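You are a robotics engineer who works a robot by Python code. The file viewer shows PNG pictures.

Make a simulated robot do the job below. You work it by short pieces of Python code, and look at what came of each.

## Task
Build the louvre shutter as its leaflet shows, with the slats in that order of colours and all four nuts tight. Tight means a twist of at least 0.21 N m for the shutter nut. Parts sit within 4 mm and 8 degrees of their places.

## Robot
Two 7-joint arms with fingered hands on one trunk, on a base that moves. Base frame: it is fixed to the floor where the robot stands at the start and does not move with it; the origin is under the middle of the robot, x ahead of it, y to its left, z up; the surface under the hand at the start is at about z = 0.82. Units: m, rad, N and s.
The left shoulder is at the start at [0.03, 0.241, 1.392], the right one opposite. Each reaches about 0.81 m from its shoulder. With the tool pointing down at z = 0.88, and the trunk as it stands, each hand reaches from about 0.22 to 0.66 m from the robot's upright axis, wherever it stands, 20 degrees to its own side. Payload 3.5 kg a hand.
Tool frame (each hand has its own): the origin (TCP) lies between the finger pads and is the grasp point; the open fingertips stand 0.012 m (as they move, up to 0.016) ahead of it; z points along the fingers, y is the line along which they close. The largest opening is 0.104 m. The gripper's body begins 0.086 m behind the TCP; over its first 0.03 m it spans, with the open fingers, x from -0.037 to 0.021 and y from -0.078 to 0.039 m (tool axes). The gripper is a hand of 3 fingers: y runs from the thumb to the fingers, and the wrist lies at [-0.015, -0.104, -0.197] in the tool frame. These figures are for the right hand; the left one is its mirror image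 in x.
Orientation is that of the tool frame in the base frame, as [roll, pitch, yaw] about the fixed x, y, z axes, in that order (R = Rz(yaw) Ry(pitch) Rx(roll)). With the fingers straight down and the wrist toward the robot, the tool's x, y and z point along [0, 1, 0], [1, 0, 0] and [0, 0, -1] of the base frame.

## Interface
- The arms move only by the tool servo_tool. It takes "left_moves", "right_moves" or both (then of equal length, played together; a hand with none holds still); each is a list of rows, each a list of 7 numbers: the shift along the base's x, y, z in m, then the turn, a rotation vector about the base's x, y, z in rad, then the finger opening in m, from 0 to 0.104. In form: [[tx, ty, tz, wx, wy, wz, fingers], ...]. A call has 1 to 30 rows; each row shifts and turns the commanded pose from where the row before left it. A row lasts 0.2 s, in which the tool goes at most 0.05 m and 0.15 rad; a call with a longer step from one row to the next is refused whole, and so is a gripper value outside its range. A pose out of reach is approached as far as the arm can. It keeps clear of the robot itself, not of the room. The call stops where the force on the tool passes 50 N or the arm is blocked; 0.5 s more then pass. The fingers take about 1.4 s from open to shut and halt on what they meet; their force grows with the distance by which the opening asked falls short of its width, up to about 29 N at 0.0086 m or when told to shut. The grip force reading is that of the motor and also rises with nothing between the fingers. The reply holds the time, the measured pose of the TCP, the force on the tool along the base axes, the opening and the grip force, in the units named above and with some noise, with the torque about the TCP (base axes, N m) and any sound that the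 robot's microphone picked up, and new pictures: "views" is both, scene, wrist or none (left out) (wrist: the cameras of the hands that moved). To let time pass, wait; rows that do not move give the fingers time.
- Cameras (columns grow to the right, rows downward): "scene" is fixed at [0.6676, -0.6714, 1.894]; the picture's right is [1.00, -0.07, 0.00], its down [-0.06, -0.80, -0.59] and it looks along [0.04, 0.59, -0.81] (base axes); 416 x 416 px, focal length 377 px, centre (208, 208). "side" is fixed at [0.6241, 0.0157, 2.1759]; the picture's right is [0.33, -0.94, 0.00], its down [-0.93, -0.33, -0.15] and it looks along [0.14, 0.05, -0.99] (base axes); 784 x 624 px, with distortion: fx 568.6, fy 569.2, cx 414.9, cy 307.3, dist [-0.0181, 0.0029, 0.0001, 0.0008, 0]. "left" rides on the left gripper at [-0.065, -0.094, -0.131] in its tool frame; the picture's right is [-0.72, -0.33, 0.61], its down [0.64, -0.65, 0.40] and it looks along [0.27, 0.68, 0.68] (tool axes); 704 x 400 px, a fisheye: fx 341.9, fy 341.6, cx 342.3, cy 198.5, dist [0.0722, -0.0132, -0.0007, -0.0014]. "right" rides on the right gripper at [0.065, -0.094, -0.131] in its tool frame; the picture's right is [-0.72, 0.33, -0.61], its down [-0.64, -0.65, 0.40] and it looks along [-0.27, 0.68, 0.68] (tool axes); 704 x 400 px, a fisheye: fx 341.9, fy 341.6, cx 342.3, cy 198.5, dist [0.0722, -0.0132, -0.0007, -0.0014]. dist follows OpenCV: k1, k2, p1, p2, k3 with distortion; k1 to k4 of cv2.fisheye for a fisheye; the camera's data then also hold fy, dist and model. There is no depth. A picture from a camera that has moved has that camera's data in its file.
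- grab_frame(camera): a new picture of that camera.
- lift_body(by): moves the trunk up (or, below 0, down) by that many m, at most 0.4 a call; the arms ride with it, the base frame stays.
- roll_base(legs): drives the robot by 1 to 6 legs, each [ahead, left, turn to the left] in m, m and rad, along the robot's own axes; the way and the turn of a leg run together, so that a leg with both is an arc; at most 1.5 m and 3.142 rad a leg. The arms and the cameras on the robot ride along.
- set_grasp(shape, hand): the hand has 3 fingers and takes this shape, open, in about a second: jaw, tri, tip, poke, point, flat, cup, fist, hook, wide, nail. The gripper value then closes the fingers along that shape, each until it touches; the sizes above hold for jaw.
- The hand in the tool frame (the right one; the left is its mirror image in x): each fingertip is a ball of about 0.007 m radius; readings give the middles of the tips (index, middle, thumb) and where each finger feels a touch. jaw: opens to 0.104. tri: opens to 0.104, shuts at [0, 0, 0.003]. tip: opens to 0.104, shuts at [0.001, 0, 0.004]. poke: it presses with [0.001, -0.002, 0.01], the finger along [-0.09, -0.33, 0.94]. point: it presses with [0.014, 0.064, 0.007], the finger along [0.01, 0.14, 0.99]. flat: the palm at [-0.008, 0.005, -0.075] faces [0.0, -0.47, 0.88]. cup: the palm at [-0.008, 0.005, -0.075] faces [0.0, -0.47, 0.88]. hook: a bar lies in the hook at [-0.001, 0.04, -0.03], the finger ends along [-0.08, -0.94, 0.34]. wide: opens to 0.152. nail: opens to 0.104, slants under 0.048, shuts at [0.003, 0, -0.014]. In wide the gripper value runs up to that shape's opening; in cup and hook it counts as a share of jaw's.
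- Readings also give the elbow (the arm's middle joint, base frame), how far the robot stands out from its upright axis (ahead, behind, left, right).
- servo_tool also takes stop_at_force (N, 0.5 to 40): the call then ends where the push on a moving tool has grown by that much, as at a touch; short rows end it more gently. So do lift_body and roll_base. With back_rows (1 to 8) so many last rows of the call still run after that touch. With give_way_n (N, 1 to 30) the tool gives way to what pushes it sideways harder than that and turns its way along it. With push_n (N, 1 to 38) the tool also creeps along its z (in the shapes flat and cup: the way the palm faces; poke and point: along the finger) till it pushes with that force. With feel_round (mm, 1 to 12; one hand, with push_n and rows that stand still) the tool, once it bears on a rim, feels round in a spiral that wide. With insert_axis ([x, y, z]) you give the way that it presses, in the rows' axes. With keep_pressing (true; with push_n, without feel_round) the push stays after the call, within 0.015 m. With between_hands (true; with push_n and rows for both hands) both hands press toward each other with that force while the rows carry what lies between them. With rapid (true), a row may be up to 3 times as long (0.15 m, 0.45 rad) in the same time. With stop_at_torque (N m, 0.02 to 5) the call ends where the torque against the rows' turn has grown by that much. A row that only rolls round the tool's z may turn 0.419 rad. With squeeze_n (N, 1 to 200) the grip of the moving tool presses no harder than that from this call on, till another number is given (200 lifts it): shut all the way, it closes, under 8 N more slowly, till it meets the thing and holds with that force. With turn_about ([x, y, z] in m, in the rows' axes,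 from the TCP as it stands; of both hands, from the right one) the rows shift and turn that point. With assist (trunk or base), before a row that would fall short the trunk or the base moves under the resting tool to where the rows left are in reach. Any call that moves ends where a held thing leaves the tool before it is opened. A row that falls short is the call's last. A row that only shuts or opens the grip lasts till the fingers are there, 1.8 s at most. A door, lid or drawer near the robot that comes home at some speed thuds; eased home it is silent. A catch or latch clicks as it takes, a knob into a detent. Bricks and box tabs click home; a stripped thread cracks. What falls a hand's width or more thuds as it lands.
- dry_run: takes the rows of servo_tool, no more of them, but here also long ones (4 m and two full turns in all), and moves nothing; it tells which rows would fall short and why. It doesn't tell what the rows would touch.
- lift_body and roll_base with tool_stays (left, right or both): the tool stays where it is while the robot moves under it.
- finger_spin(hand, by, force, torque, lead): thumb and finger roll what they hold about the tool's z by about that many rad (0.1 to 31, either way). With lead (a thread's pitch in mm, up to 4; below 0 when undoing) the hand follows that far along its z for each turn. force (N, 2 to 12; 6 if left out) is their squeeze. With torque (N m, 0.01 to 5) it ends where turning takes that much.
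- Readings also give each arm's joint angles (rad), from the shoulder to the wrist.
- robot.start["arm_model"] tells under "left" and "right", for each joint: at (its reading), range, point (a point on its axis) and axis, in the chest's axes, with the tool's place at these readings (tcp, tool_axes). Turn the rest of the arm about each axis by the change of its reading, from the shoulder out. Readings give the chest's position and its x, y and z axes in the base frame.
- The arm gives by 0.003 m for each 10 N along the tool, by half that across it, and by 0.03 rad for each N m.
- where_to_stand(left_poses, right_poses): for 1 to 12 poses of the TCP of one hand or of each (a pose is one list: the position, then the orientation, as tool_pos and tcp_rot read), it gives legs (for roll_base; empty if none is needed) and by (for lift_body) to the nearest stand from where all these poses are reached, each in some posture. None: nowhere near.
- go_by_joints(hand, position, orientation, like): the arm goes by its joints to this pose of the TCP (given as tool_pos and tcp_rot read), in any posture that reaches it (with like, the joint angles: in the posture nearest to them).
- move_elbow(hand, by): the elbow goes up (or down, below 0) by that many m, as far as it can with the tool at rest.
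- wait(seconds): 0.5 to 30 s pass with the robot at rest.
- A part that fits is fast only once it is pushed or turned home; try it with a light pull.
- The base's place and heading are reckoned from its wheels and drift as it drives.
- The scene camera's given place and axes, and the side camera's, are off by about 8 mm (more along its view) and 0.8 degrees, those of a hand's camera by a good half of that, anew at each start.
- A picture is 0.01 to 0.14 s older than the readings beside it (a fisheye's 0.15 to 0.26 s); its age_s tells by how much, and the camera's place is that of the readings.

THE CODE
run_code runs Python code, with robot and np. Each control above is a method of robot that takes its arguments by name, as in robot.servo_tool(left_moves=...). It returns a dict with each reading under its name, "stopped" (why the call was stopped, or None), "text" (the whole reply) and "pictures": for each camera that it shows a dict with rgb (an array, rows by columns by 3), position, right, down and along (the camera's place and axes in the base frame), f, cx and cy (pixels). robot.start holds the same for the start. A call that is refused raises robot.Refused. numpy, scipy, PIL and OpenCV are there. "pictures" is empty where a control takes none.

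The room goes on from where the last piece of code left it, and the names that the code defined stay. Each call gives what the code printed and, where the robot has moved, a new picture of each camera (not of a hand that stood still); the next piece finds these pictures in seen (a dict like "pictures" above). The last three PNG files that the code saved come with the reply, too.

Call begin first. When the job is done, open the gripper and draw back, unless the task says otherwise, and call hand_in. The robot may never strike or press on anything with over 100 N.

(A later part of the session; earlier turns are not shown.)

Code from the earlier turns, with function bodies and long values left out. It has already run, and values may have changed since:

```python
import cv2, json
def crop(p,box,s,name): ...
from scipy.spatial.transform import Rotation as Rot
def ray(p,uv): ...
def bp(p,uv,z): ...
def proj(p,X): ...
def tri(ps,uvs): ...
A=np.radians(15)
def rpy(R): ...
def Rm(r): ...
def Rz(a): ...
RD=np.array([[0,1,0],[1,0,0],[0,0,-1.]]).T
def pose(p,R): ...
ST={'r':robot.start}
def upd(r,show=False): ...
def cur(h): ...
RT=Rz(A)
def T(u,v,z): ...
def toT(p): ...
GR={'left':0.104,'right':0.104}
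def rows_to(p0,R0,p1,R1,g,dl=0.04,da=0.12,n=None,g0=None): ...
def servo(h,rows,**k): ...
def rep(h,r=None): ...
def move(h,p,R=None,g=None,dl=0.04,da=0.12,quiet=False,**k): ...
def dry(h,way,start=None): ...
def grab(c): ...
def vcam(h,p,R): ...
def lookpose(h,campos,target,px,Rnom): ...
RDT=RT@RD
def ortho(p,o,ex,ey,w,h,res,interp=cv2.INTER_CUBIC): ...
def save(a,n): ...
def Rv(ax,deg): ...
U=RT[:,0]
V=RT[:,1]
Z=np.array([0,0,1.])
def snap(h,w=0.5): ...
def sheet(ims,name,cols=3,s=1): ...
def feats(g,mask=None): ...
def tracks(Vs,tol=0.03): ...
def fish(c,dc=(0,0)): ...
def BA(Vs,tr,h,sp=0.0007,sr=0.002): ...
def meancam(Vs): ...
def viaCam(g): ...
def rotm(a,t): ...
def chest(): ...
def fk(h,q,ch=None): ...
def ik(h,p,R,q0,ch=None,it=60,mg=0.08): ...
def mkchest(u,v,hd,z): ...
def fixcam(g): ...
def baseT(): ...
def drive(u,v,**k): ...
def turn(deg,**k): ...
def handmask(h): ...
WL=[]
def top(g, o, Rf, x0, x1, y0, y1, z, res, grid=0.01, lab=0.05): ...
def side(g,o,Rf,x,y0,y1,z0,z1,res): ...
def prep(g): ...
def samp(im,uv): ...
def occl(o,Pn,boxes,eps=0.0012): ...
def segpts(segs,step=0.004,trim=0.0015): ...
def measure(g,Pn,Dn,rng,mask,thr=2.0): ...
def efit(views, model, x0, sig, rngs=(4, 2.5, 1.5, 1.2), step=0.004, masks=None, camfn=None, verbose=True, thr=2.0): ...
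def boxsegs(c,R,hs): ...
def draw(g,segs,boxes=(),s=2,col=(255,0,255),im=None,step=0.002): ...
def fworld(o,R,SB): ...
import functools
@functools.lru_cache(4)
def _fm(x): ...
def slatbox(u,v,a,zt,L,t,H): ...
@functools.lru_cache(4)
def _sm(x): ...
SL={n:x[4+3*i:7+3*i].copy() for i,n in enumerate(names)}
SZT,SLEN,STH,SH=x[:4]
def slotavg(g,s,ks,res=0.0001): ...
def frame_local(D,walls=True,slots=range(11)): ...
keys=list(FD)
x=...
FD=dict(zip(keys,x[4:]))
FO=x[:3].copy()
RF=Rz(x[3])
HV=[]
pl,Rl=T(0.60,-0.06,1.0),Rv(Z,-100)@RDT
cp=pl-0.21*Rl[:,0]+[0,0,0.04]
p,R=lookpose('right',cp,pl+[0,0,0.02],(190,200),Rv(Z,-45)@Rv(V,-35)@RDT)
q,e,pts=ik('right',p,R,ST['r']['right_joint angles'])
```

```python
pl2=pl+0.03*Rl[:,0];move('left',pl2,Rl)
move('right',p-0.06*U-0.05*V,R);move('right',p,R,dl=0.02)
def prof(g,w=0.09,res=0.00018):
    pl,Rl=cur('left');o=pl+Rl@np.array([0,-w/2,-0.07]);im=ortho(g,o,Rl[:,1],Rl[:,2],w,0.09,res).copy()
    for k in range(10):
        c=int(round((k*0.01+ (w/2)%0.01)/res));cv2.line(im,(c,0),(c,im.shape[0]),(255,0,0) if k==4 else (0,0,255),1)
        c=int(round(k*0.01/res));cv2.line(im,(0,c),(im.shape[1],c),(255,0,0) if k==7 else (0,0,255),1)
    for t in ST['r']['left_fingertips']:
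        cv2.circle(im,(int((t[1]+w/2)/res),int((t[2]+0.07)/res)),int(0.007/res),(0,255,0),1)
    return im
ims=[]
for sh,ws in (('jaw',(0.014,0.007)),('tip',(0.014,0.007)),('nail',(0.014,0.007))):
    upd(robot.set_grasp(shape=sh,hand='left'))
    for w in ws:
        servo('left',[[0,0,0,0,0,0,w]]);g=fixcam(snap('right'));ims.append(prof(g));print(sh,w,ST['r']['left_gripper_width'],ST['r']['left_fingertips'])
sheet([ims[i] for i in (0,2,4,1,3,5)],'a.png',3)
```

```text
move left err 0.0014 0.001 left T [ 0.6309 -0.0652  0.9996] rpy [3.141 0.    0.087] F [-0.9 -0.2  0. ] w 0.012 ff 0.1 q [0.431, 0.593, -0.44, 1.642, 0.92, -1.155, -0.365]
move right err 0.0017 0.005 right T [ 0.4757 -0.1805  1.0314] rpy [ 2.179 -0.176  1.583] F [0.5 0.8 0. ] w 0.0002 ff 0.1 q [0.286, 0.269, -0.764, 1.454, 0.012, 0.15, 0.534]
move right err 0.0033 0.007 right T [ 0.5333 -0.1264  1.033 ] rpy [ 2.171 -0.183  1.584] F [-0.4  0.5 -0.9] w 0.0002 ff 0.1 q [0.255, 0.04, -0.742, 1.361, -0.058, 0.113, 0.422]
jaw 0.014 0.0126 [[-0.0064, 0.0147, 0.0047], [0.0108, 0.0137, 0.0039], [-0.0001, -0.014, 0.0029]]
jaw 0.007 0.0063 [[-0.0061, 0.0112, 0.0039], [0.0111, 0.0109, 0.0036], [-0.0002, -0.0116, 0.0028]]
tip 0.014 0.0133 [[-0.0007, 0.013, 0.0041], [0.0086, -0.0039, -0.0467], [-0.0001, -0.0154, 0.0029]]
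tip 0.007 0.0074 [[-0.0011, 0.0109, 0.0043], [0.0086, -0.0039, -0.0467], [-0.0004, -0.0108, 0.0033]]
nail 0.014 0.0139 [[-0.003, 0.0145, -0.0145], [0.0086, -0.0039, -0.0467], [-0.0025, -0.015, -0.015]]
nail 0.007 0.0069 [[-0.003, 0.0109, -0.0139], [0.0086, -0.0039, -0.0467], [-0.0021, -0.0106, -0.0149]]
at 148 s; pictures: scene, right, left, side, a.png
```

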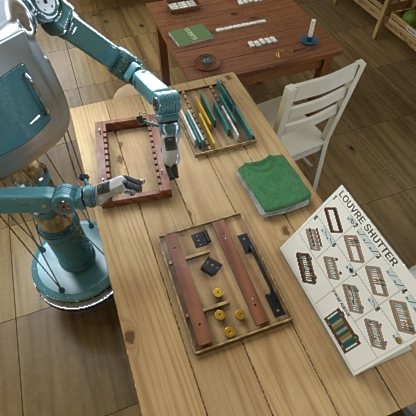

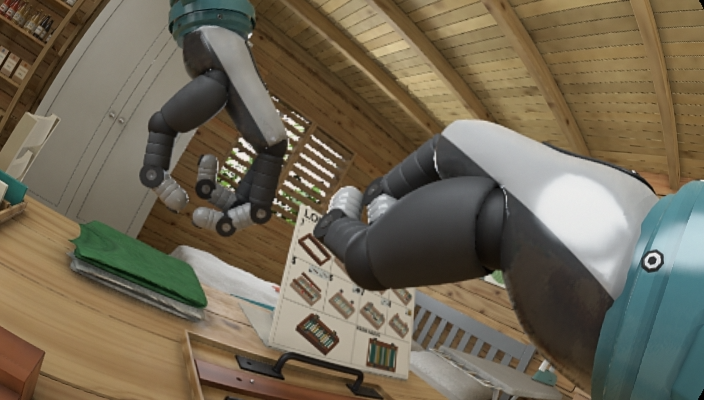

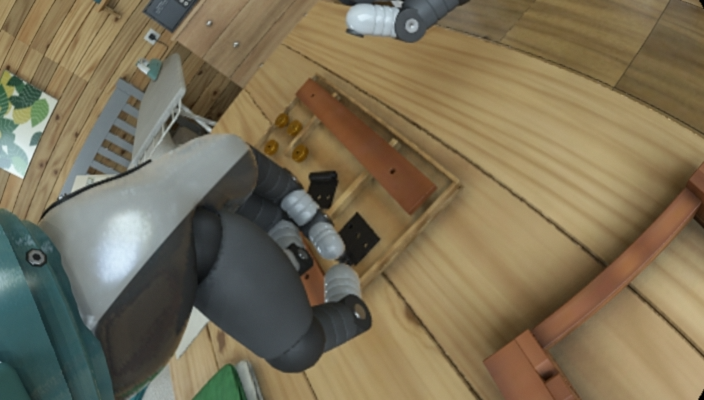

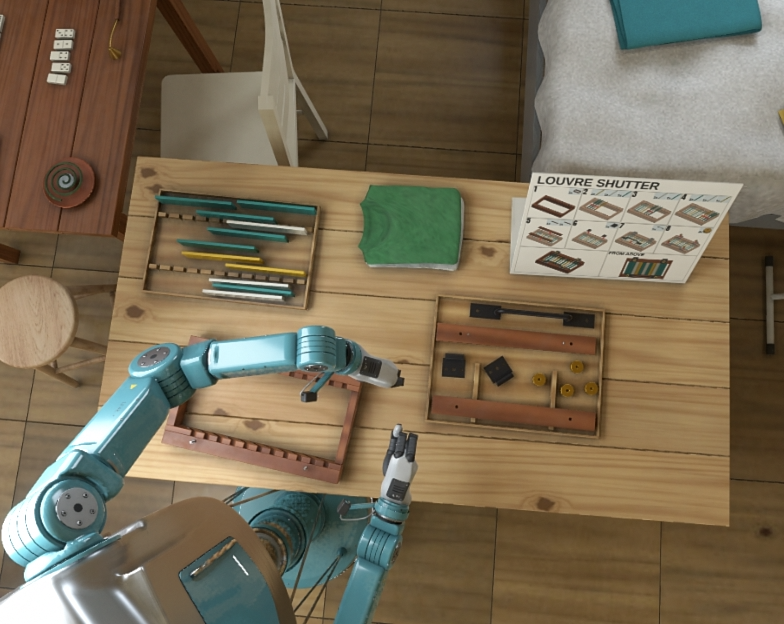

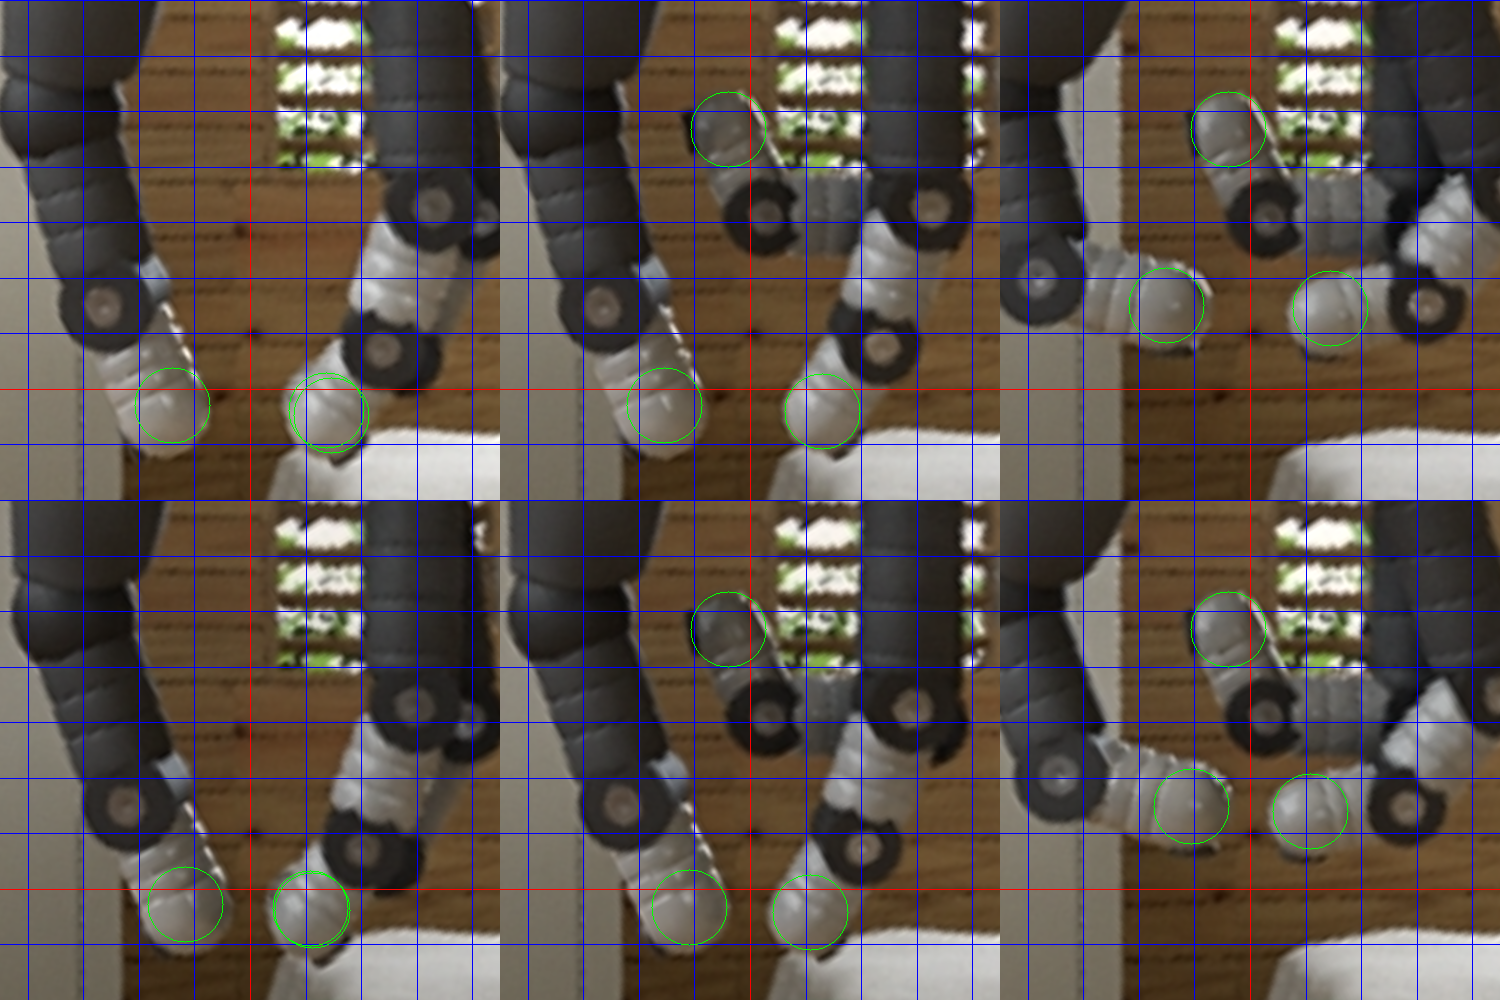

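```python
move('right',p-0.10*U-0.08*V,R);move('right',T(0.28,-0.26,1.15),Rv(Z,-45)@RDT)
upd(robot.set_grasp(shape='jaw',hand='left'));servo('left',[[0,0,0,0,0,0,0.018]])
move('left',T(0.72,0.15,1.05),Rv(Z,-50)@RDT);move('left',T(0.88,0.36,1.06),RDT)
upd(robot.lift_body(by=-0.12));print(ST['r']['chest position'],ST['r']['chest axes']);rep('left');rep('right')
def slatR(n): return Rz(A+SL[n][2])@RD
def slatP(n,off,z): return T(SL[n][0],SL[n][1],z)+slatR(n)[:,0]*off
for n,off in (('A1',0.012),('A2',-0.02)):
    print(dry('left',[(slatP(n,off,0.93),slatR(n)),(slatP(n,off,0.862),slatR(n))]))
    for z in (0.93,0.862):
        q,e,pts=ik('left',slatP(n,off,z),slatR(n),ST['r']['left_joint angles']);print(q,e,toT(pts[3]))
```

```text
move right err 0.0017 0.004 right T [ 0.4364 -0.2084  1.031 ] rpy [ 2.176 -0.179  1.577] F [ 0.6 -0.5 -0.1] w 0.0002 ff 0.0 q [0.283, 0.394, -0.759, 1.492, 0.061, 0.199, 0.578]
move right err 0.0017 0.004 right T [ 0.279  -0.2613  1.1496] rpy [-3.141  0.001  1.051] F [ 0.4 -0.2  0. ] w 0.0002 ff 0.0 q [0.782, 0.716, -0.733, 2.136, 0.684, -1.581, 0.731]
move left err 0.0019 0.009 left T [0.7197 0.1485 1.0511] rpy [3.136 0.005 0.964] F [0.6 0.8 0.3] w 0.0184 ff 0.1 q [-0.391, 0.808, 0.344, 2.215, 0.66, -1.216, 0.4]
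move left err 0.0025 0.010 left T [0.8805 0.3619 1.0584] rpy [-3.134 -0.004  1.828] F [0.  0.4 0.2] w 0.0184 ff 0.0 q [-0.464, 0.737, 0.838, 1.813, 0.538, -1.318, 0.585]
[0.1405, 0.2384, 1.273] [[0.74, -0.6679, -0.0801], [0.67, 0.7424, 0.0001], [0.0594, -0.0537, 0.9968]]
left T [0.8783 0.3599 0.9404] rpy [-3.136 -0.004  1.826] F [-0.6  0.3  1. ] w 0.0184 ff 0.1 q [-0.293, 0.592, 0.937, 1.854, 0.463, -1.405, 0.391]
right T [ 0.2772 -0.2593  1.0327] rpy [-3.136  0.005  1.051] F [ 0.4 -0.1 -0.3] w 0.0002 ff 0.1 q [0.726, 0.651, -0.606, 2.217, 0.628, -1.695, 0.675]
every row is in reach
left fingertips at the last pose, as now bent (base frame): [[0.891, 0.684, 0.857], [0.887, 0.701, 0.858], [0.857, 0.682, 0.858]]
[ 0.0123  0.994   0.7895  0.906   0.698  -1.019  -0.0062] 0.00019339915621736562 [0.6372 0.4429 1.123 ]
[ 0.165   0.9556  0.6786  0.6416  0.7097 -0.8136 -0.1419] 9.594996669036237e-05 [0.6451 0.4175 1.1146]
every row is in reach
left fingertips at the last pose, as now bent (base frame): [[0.949, 0.461, 0.857], [0.945, 0.477, 0.858], [0.915, 0.459, 0.858]]
[ 0.5177  0.8503  0.1657  1.0412  0.3593 -1.1492  0.4983] 7.430505906898981e-05 [0.662  0.3419 1.1064]
[ 0.5512  0.7545  0.1843  0.8281  0.2784 -0.9454  0.4501] 6.314389985612298e-05 [0.6538 0.3189 1.0916]
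at 160 s; pictures: scene, right, left, side
```

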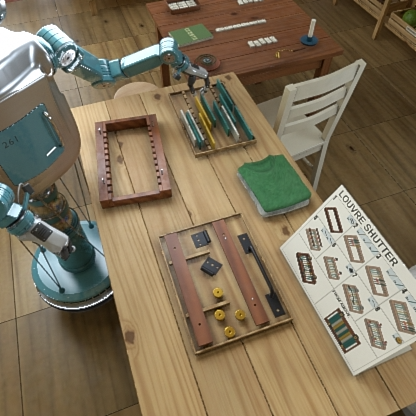

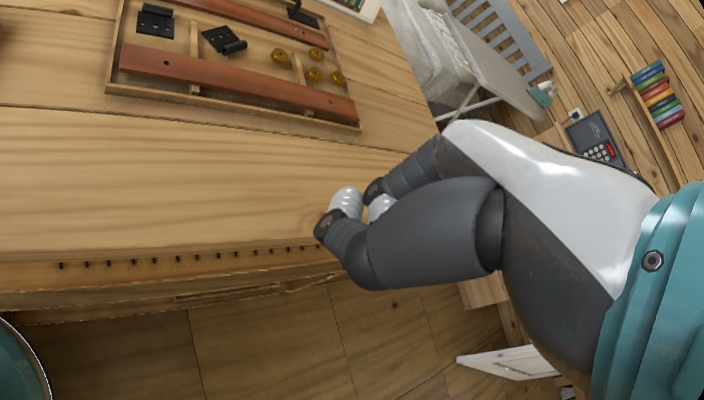

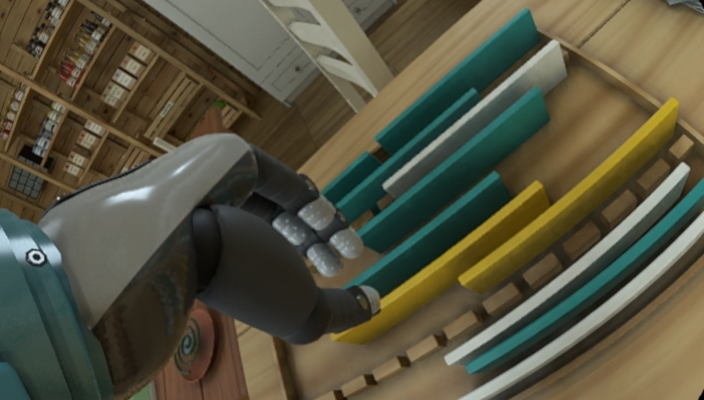

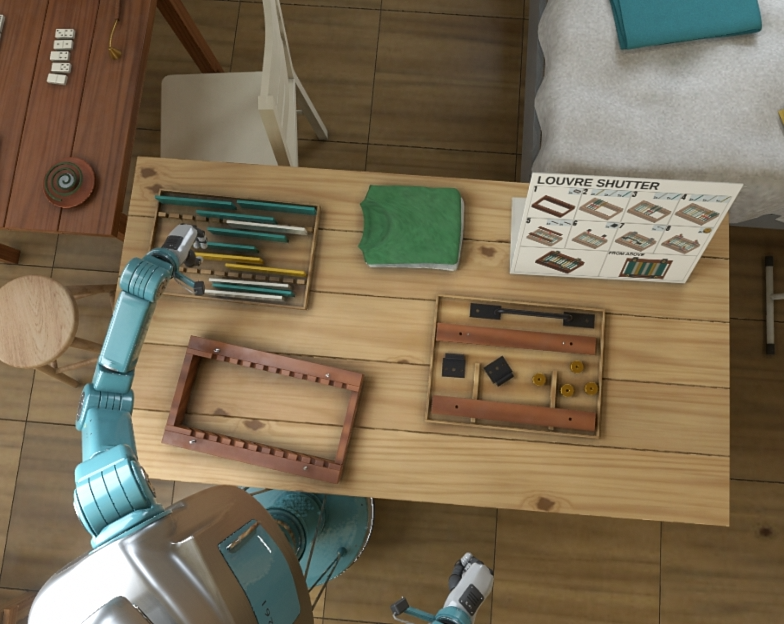

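```python
def polymask(poly):
    m=np.full((400,704),255,np.uint8);cv2.fillPoly(m,[np.array(poly,np.int32)],0);m[:4]=0;m[-4:]=0;m[:,:4]=0;m[:,-4:]=0;return m
MJ=polymask([(0,195),(50,203),(120,158),(225,127),(260,137),(328,188),(370,240),(372,270),(386,292),(382,320),(338,337),(300,349),(205,310),(145,400),(0,400)])
def look(h='left',w=0.5): return fixcam(snap(h,w))
def loc(g,segs,boxes,mask=MJ,sp=0.001,sr=0.002,rngs=(4,2.5,1.5),verbose=False):
    h=g['hand']
    def pr(x): return g['p']+x[:3],Rot.from_rotvec(x[3:]).as_matrix()@g['R']
    x,sd=efit([g],lambda x,k:(segs,boxes),np.zeros(6),[sp]*3+[sr]*3,rngs=rngs,masks=[mask],camfn=lambda x,k:vcam(h,*pr(x)),verbose=verbose)
    p,R=pr(x);o=dict(g,**vcam(h,p,R));o['p'],o['R'],o['dx'],o['sd']=p,R,x,sd;return o
def rackmodel():
    B=[slatbox(*SL[n],SZT,SLEN,STH,SH) for n in SL];return np.array(sum([boxsegs(*b) for b in B],[])),B
def step(h,dp,w=(0,0,0),g=None,n=None,dl=0.01,da=0.06,**k):
    g=GR[h] if g is None else g
    return servo(h,rows_to(np.zeros(3),np.eye(3),dp,Rot.from_rotvec(w).as_matrix(),g,dl,da,n),**k)
def perr(g,p,R): return p-g['p'],Rot.from_matrix(R@g['R'].T).as_rotvec()
def fine(h,p,R,est,n=4,tp=0.0005,tr=0.003,gain=1.0):
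    for i in range(n+1):
        g=est();dp,w=perr(g,p,R);print('  fine',i,(toT(dp)*1000).round(2),(toT(w)*1000).round(1),'dx',(g['dx']*1000).round(1) if 'dx' in g else '')
        if (np.linalg.norm(dp)<tp and np.linalg.norm(w)<tr) or i==n: break
        step(h,dp*gain,w*gain)
    return g
estR=lambda:loc(look(),*rackmodel())
n,off='A1',0.015
move('left',slatP(n,off,0.90),slatR(n))
g=fine('left',slatP(n,off,0.885),slatR(n),estR,n=5,tp=0.0003,tr=0.002)
print(g['sd']*1000)
save(draw(g,*rackmodel()),'a.png')
```

```text
move left err 0.0022 0.007 left T [1.0202 0.4381 0.8983] rpy [-3.139  0.004  1.808] F [-0.2 -0.6  0.5] w 0.0184 ff 0.0 q [0.082, 0.972, 0.761, 0.792, 0.688, -0.939, -0.072]
Traceback (most recent call last):
  File "code30", line 23, in <lambda>
    estR=lambda:loc(look(),*rackmodel())
                ~~~^^^^^^^^^^^^^^^^^^^^^
  File "code30", line 9, in loc
    x,sd=efit([g],lambda x,k:(segs,boxes),np.zeros(6),[sp]*3+[sr]*3,rngs=rngs,masks=[mask],camfn=lambda x,k:vcam(h,*pr(x)),verbose=verbose)
         ~~~~^^^^^^^^^^^^^^^^^^^^^^^^^^^^^^^^^^^^^^^^^^^^^^^^^^^^^^^^^^^^^^^^^^^^^^^^^^^^^^^^^^^^^^^^^^^^^^^^^^^^^^^^^^^^^^^^^^^^^^^^^^^^^^
  File "code23", line 44, in efit
    ok,uv,n,w=measure(g,Pn,D,rng,mk,thr);ok&=~occl(np.array(g['position']),Pn,boxes)
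              ~~~~~~~^^^^^^^^^^^^^^^^^^^
  File "code23", line 25, in measure
    H,W=g['rgb'].shape[:2];ok=(uv[:,0]>4)&(uv[:,0]<W-5)&(uv[:,1]>4)&(uv[:,1]<H-5)&((Pn-g['position'])@g['along']>0)
        ~^^^^^^^
KeyError: 'rgb'
at 162 s; pictures: scene, left, side
```

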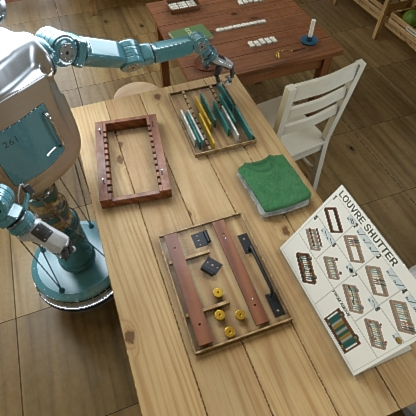

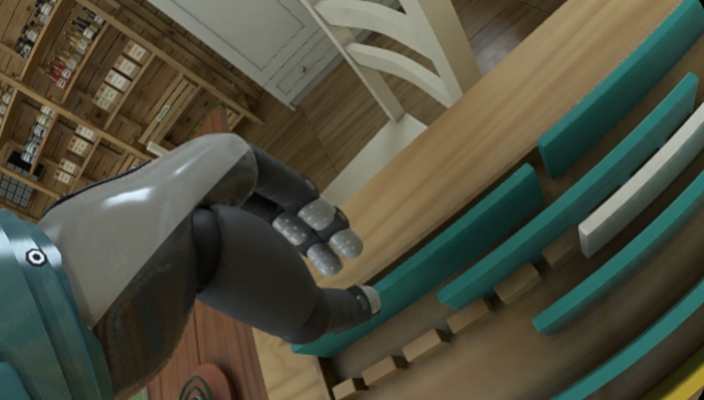

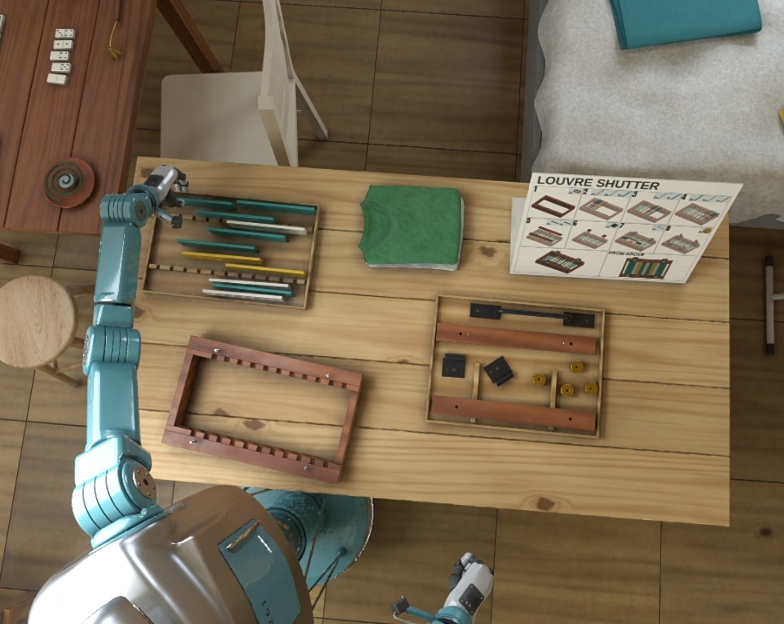

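```python
def loc(g,segs,boxes,mask=MJ,sp=0.001,sr=0.002,rngs=(4,2.5,1.5),verbose=False):
    h=g['hand']
    def pr(x): return g['p']+x[:3],Rot.from_rotvec(x[3:]).as_matrix()@g['R']
    x,sd=efit([g],lambda x,k:(segs,boxes),np.zeros(6),[sp]*3+[sr]*3,rngs=rngs,masks=[mask],camfn=lambda x,k:dict(vcam(h,*pr(x)),rgb=g['rgb']),verbose=verbose)
    p,R=pr(x);o=dict(g,**vcam(h,p,R));o['p'],o['R'],o['dx'],o['sd']=p,R,x,sd;return o
g=fine('left',slatP(n,off,0.885),slatR(n),estR,n=5,tp=0.0003,tr=0.002)
print(g['sd']*1000)
save(draw(g,*rackmodel()),'a.png')
```

```text
fine 0 [  0.24   0.47 -13.25] [ 2.  -1.6 -7. ] dx [ 0.1  0.3  0.1 -0.4  2.9 -0.4]
  fine 1 [-0.07 -1.21 -0.53] [ 1.3 -1.1  1.1] dx [-0.3 -0.5 -0.1 -0.4  4.1  1.8]
  fine 2 [-0.35  0.89 -0.46] [-7.1  1.8  1.6] dx [ 0.3 -0.4 -0.3 -0.1  1.9  0.5]
  fine 3 [-0.01 -0.41  0.01] [ 1.  -0.9  1. ] dx [-0.8 -0.  -0.3  1.1  3.3  1.4]
  fine 4 [-0.06 -0.33 -0.08] [ 0.9 -1.   1.1] dx [-0.8 -0.1 -0.2  1.1  3.4  1.3]
  fine 5 [0.33 0.65 1.07] [ 1.1 -1.4  1.3] dx [-0.1 -0.3  0.   1.5  3.4  1.3]
[0.0407 0.0563 0.0932 0.7761 0.5501 0.3676]
at 168 s; pictures: scene, left, side, a.png
```

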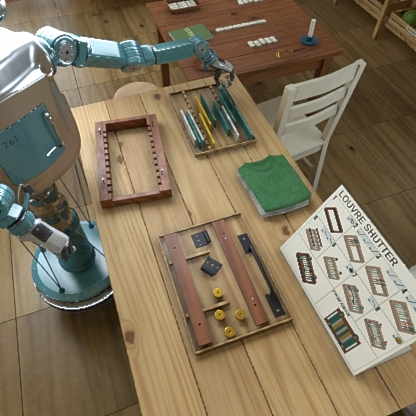

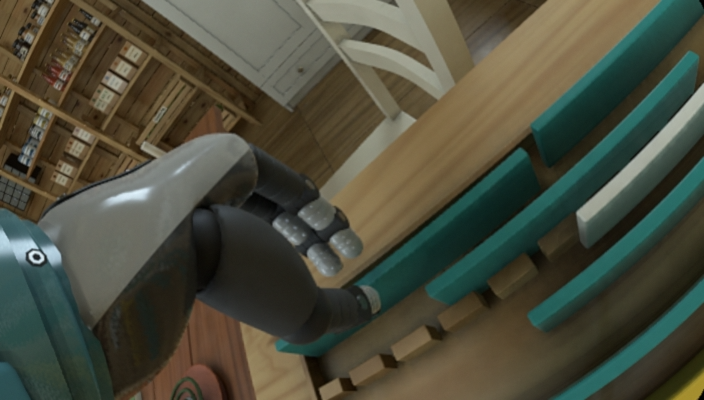

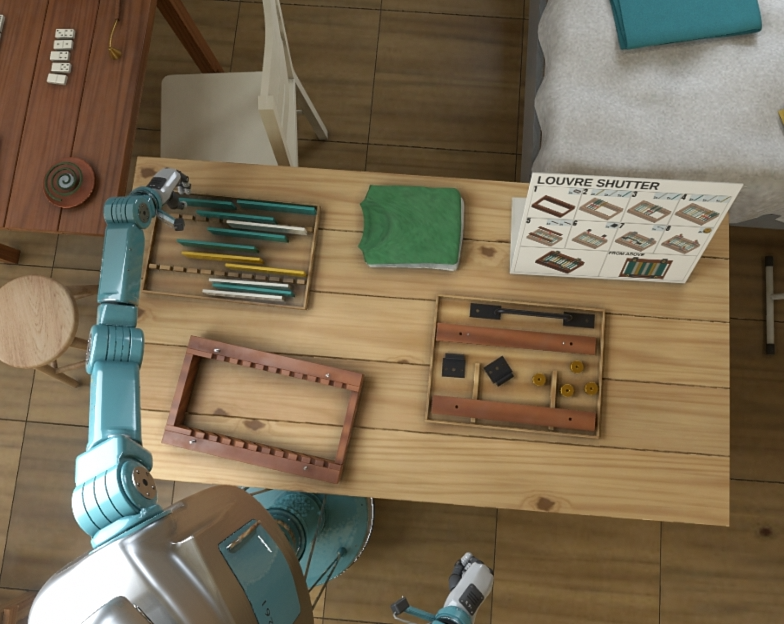

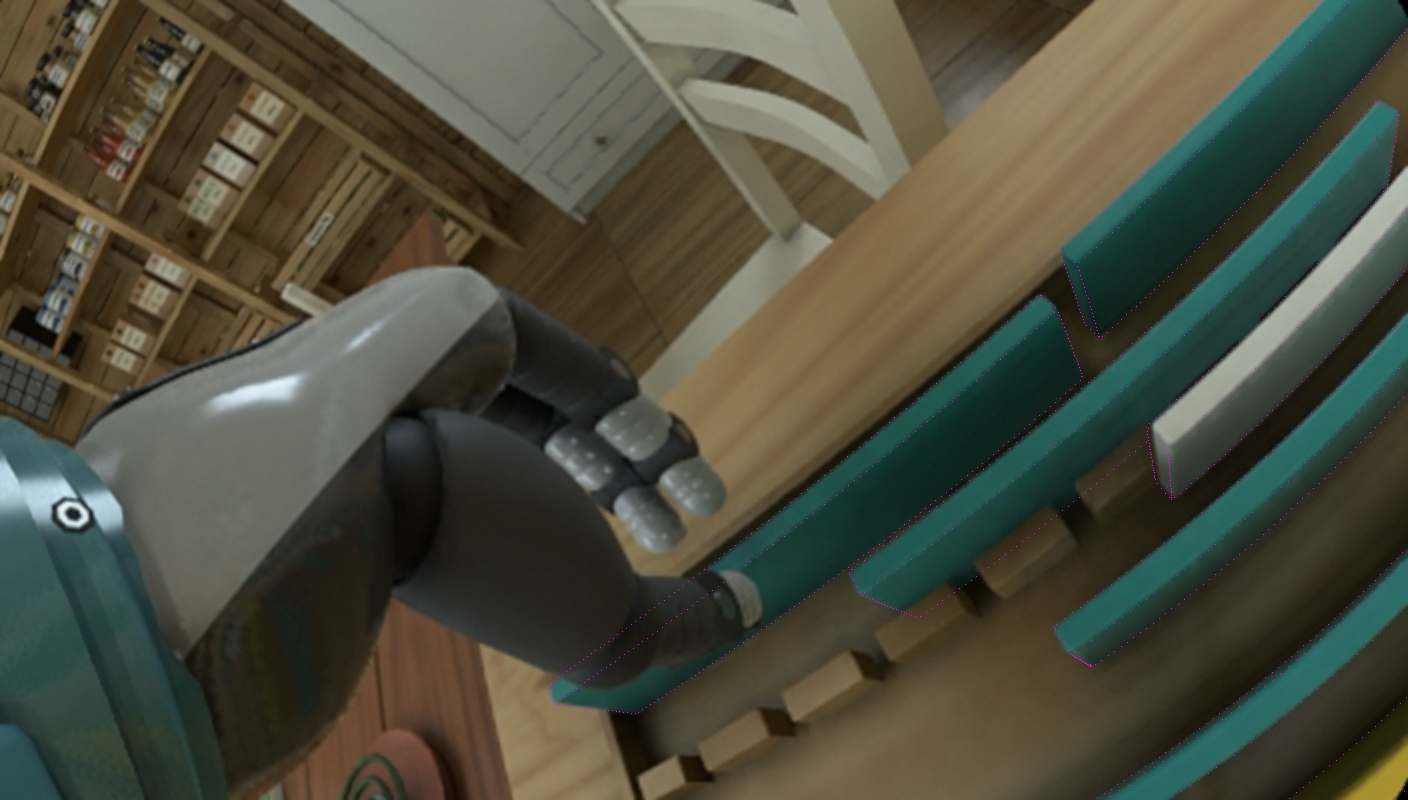

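```python
ZG=SZT-0.006
def down_to(p,R,est,mid=0.006):
    g=est();dp,w=perr(g,p+[0,0,mid],R);r=step('left',dp,w,dl=0.006,stop_at_force=3)
    g=est();dp,w=perr(g,p,R);print('  at mid',(toT(dp)*1000).round(2),(toT(w)*1000).round(1))
    r=step('left',dp,w,dl=0.006,stop_at_force=3)
    g=est();dp,w=perr(g,p,R);print('  at end',(toT(dp)*1000).round(2),(toT(w)*1000).round(1));return g
g=down_to(slatP(n,off,ZG),slatR(n),estR)
r=servo('left',[[0,0,0,0,0,0,0.012],[0,0,0,0,0,0,0.0],[0,0,0,0,0,0,0.0]],squeeze_n=12);print(r['text'])
g2=look()
sheet([draw(g,*rackmodel()),draw(g2,*rackmodel())],'a.png',1)
```

```text
at mid [-0.1  -0.06 -6.27] [ 1.8  0.1 -6.6]
  at end [-0.73 -0.26 -0.64] [ 1.5 -0.   2.3]
t: 172.9
left_tool_pos: [0.8732, 0.6902, 0.8617]
left_tcp_rot: [3.14, 0.002, 1.799]
left_force: [0.3, -0.9, -0.4]
left_mean force: [0.05, 0.26, 0.37]
left_moment: [-0.01, 0.0, 0.01]
left_gripper_width: 0.0037
left_finger_force: 11.7
left_shape: jaw
left_fingertips: [[-0.0063, 0.0094, 0.0049], [0.011, 0.009, 0.0041], [0.0002, -0.0084, 0.0035]]
left_touch: [[-0.0061, 0.0035, 0.0038], [0.0119, 0.0039, 0.0031], [-0.0006, -0.0031, 0.0033]]
left_joint angles: [0.194, 0.963, 0.696, 0.599, 0.71, -0.806, -0.19]
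left_elbow: [0.518, 0.5682, 1.1203]
right_tool_pos: [0.3375, -0.1784, 1.0311]
right_tcp_rot: [-3.134, 0.005, 1.051]
right_force: [0.7, 0.0, 0.2]
right_mean force: [-0.17, 0.12, -0.21]
right_moment: [0.01, -0.02, -0.02]
right_gripper_width: 0.0002
right_finger_force: 0.1
right_shape: fist
right_fingertips: [[0.0056, -0.0057, -0.0582], [-0.0101, -0.0071, -0.0565], [0.0194, 0.0182, -0.0201]]
right_joint angles: [0.724, 0.651, -0.606, 2.217, 0.628, -1.695, 0.675]
right_elbow: [0.0073, -0.1917, 1.0854]
left joints allow a turn about the tool's z of: [0.175, -0.873]
trunk travel left (down, up): [-0.365, 0.389]
robot x, y, heading: [0.1196, 0.2585, -0.735]
stands out: [0.5, 0.24, 0.879, 0.484]
chest position: [0.1407, 0.2382, 1.2731]
chest axes: [[0.7399, -0.6678, -0.0806], [0.67, 0.7424, -0.0001], [0.0599, -0.054, 0.9967]]
stops so far: 1
at 173 s; pictures: scene, left, side, a.png
```

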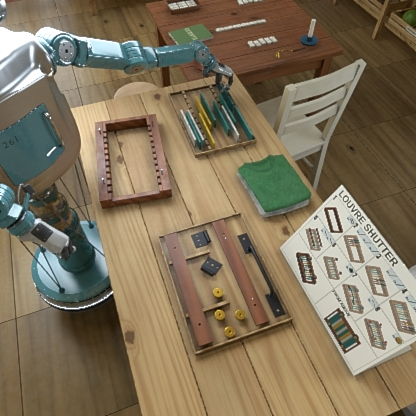

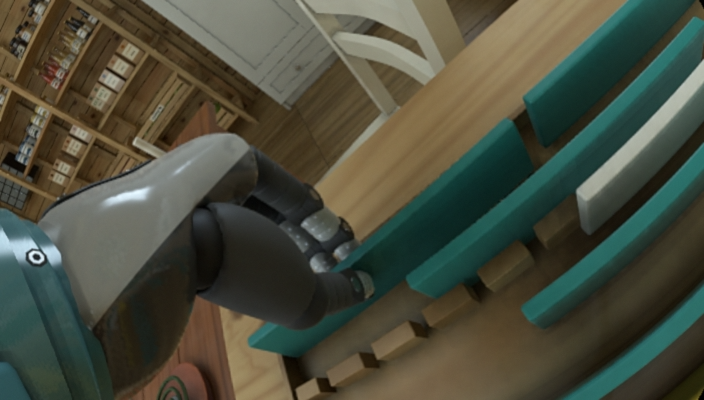

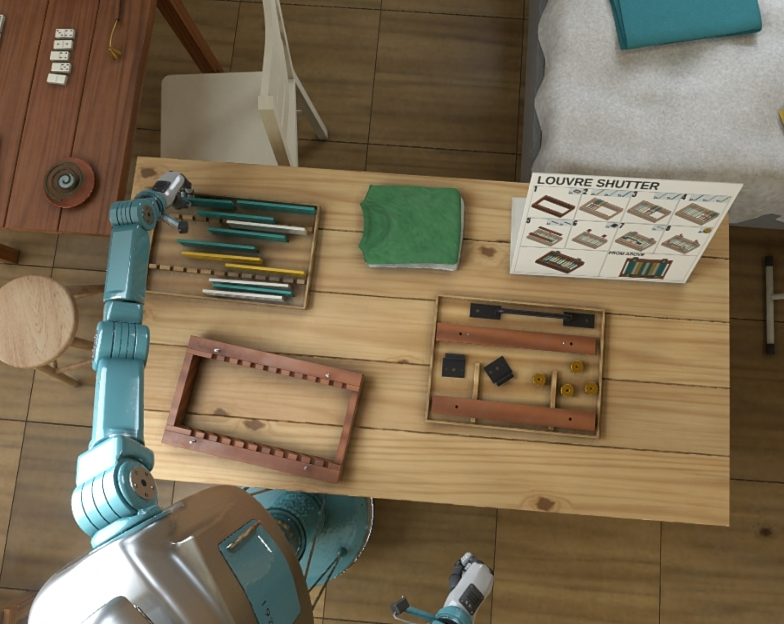

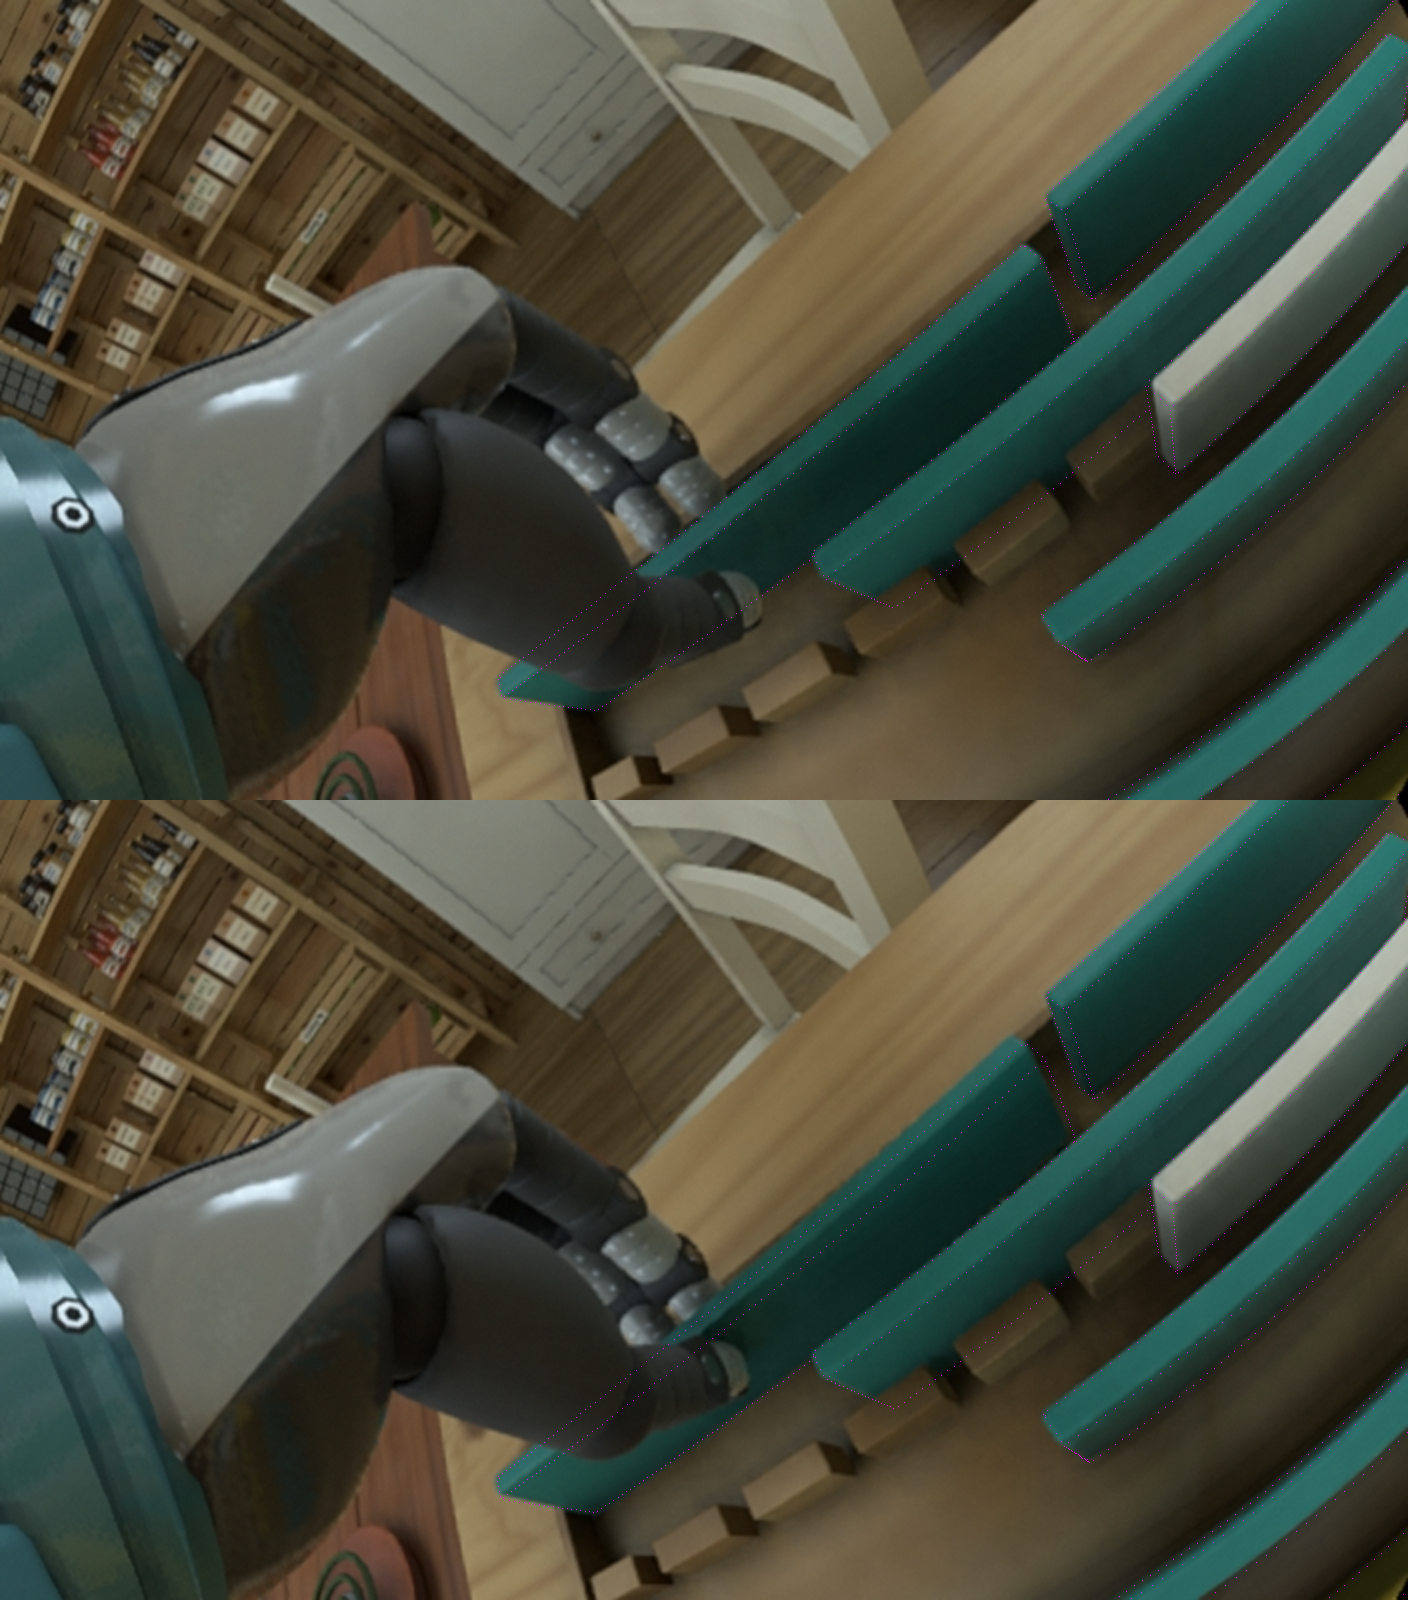

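```python
step('left',[0,0,0.012],dl=0.004);step('left',[0,0,0.06],dl=0.015);rep('left')
SLdone={};SLdone[n]=SL.pop(n)
MH=polymask([(0,195),(50,203),(120,158),(225,127),(260,137),(328,188),(364,240),(364,266),(378,275),(378,302),(335,320),(300,333),(205,300),(145,400),(0,400)])
HS=np.array([SLEN/2,STH/2,SH/2])
def inhand(gs,c0,R0=np.eye(3),sig=(.003,.002,.003,.05,.03,.03),rngs=(9,6,4,2.5,1.5,1.2),hs=None,mask=None,verbose=True):
    hs=HS if hs is None else hs
    vs=[dict(vcam(g['hand'],np.zeros(3),np.eye(3)),rgb=g['rgb']) for g in gs]
    @functools.lru_cache(4)
    def m(x):
        b=(c0+np.array(x[:3]),Rot.from_rotvec(x[3:]).as_matrix()@R0,hs);return np.array(boxsegs(*b)),[b]
    x,sd=efit(vs,lambda x,k:m(tuple(x)),np.zeros(6),sig,rngs=rngs,step=0.002,masks=[MH if mask is None else mask]*len(vs),verbose=verbose)
    b=m(tuple(x))[1][0]
    if verbose: print('  inhand c',(b[0]*1000).round(2),'rot deg',np.degrees(Rot.from_matrix(b[1]).as_rotvec()).round(2),'sd',(sd*1000).round(2))
    return b[0],b[1],draw(vs[0],*m(tuple(x)))
g=look();c,Rs,im=inhand([g],np.array([-off,0,0.014]));save(im,'a.png')
```

```text
left T [1.0212 0.4388 0.9357] rpy [3.138 0.001 1.799] F [-0.1  0.1  0.7] w 0.0022 ff 11.7 q [0.016, 0.993, 0.819, 0.911, 0.688, -1.037, -0.026]
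efit n 220 med px 0.17 inl 0.83
  inhand c [-15.53   1.61  15.64] rot deg [ 3.25  0.91 -1.49] sd [0.12 0.11 0.18 1.83 2.88 2.02]
at 176 s; pictures: scene, left, side, a.png
```

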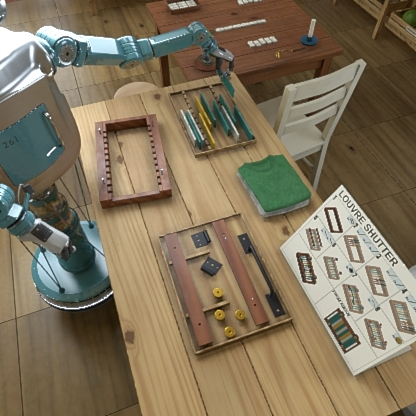

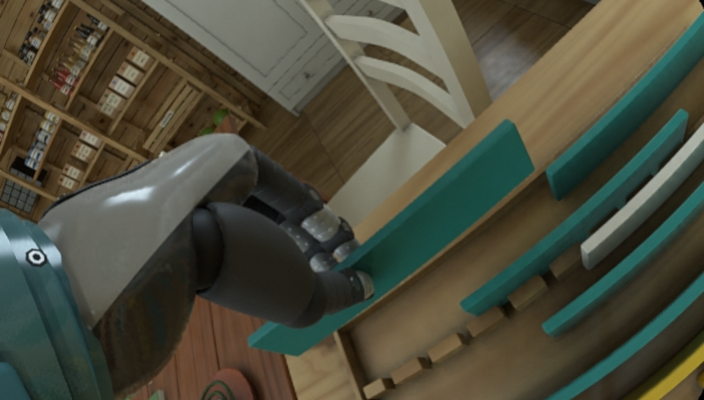

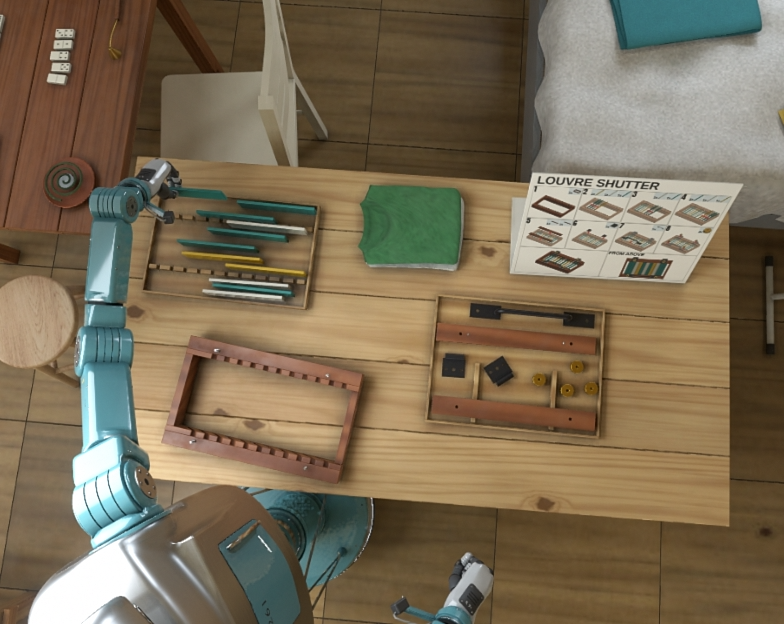

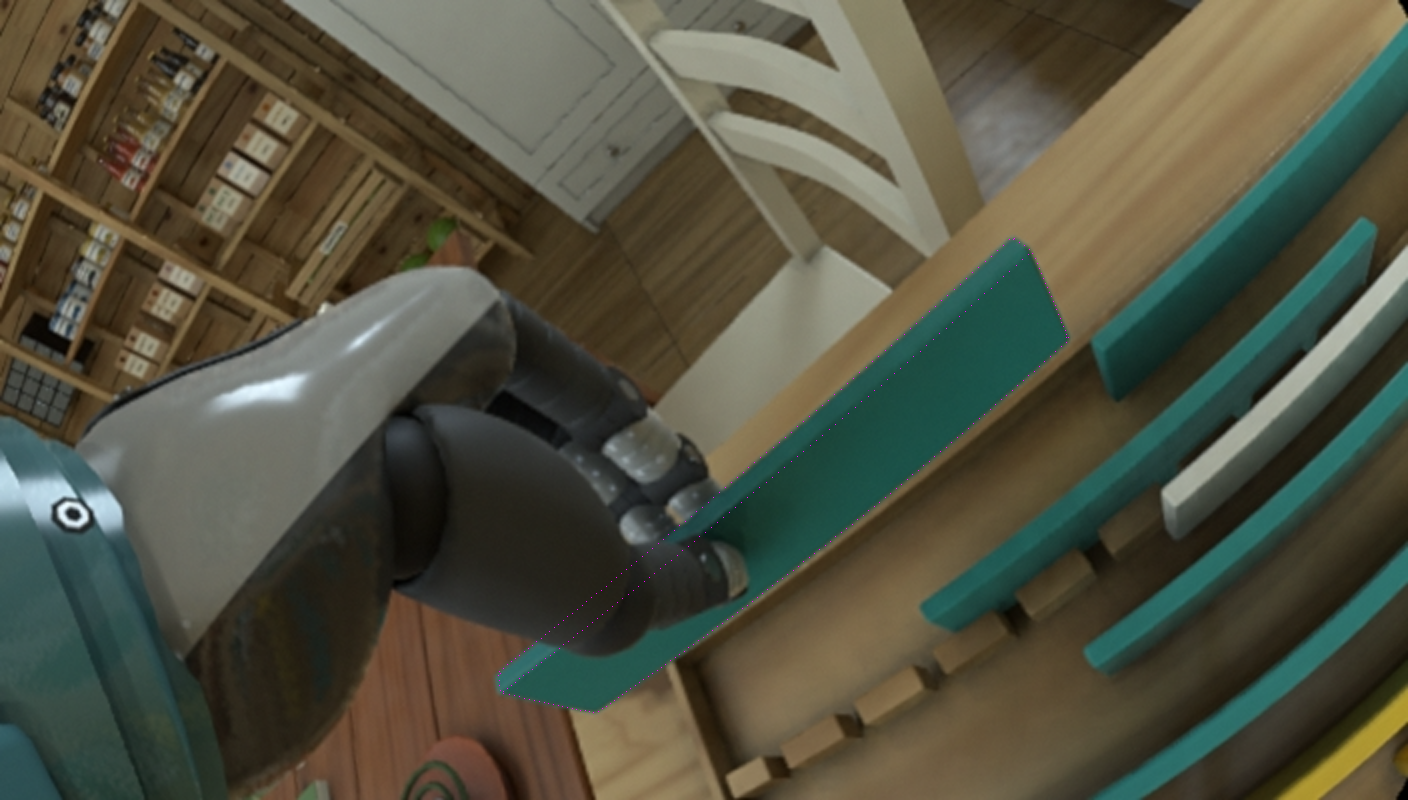

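```python
SA=np.radians(40)
def Fw(x,y,z): return FO+RF@np.array([x,y,z])
def slotpose(k,sb):
    d=RF@np.array([0,np.sin(SA),-np.cos(SA)]);x=RF[:,0];R=np.c_[x,np.cross(d,x),d]
    return Fw(0,0.1380-FD['pitch']*k,0)+d*(sb-SH/2),R
def toolfor(k,sb,c,Rs):
    p,R=slotpose(k,sb);Rt=R@Rs.T;return p-Rt@c,Rt
move('left',T(0.90,0.36,0.96),RDT,dl=0.025)
upd(robot.lift_body(by=0.12));rep('left')
p,R=toolfor(0,-0.04,c,Rs);print(toT(p))
way=[(T(0.74,0.30,1.0),Rv(Z,-60)@RDT),(p+[0.03,0,0.05],R),(p,R)]
print(dry('left',way));print(dry('left',way+[toolfor(0,0.047,c,Rs)]))
for cp,yaw in ((Fw(-0.13,-0.15,0.12),25),(Fw(-0.16,-0.10,0.12),10)):
    pr,Rr=lookpose('right',cp,slotpose(0,-0.01)[0],(170,190),Rv(Z,yaw)@Rv(V,-10)@RDT)
    print('fist in F',(pr-FO)@RF,RF.T@Rr);print(dry('right',[(pr,Rr)]))
    q,e,pts=ik('right',pr,Rr,ST['r']['right_joint angles']);print(q,e,toT(pts[3:]))
```

```text
move left err 0.0014 0.006 left T [0.9014 0.3601 0.9599] rpy [ 3.137 -0.001  1.829] F [ 0.2 -0.1 -0.4] w 0.0021 ff 11.9 q [-0.246, 0.667, 0.939, 1.787, 0.483, -1.421, 0.38]
left T [0.8995 0.3617 1.077 ] rpy [-3.141 -0.004  1.828] F [-0.7  0.3 -0.4] w 0.0026 ff 12.3 q [-0.127, 0.616, 0.923, 1.756, 0.377, -1.482, 0.279]
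[0.573  0.2942 0.9249]
every row is in reach
left fingertips at the last pose, as now bent (base frame): [[0.471, 0.428, 0.918], [0.489, 0.429, 0.917], [0.477, 0.441, 0.929]]
every row is in reach
left fingertips at the last pose, as now bent (base frame): [[0.465, 0.483, 0.852], [0.483, 0.484, 0.851], [0.471, 0.496, 0.862]]
fist in F [ 0.0124 -0.0599  0.0655] [[-0.7411  0.6257  0.2436]
 [ 0.6039  0.4625  0.6492]
 [ 0.2935  0.6282 -0.7206]]
right hand would fall short: row 4 (row 4: the arm would meet the robot's body; short by 0.009 m and 0.035 rad; the last pose is in reach with the trunk moved by -0.1 m; with assist the robot looks for a place from which the rows are in reach)
right fingertips at the last pose, as now bent (base frame): [[0.473, 0.242, 0.972], [0.485, 0.235, 0.966], [0.482, 0.288, 0.963]]
[ 0.6191 -0.3214 -1.3255  0.5203  2.3777 -0.8027 -1.7901] 0.0010133739617249323 [[ 0.1861 -0.0066  1.1616]
 [ 0.252  -0.0223  1.097 ]
 [ 0.4171 -0.0224  1.0043]
 [ 0.4547  0.0161  0.9934]]
fist in F [-0.0061 -0.0393  0.0568] [[-0.5893  0.74    0.3242]
 [ 0.736   0.3261  0.5933]
 [ 0.3333  0.5882 -0.7368]]
every row is in reach
right fingertips at the last pose, as now bent (base frame): [[0.448, 0.265, 0.964], [0.457, 0.255, 0.958], [0.465, 0.308, 0.955]]
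[ 0.9125 -0.2527 -2.2543  0.9453  1.1334  0.479   0.391 ] 8.998400147992958e-05 [[ 0.1924 -0.0619  1.1925]
 [ 0.2573 -0.0509  1.1259]
 [ 0.3765  0.028   1.0017]
 [ 0.4203  0.0586  0.9888]]
at 180 s; pictures: scene, right, left, side
```

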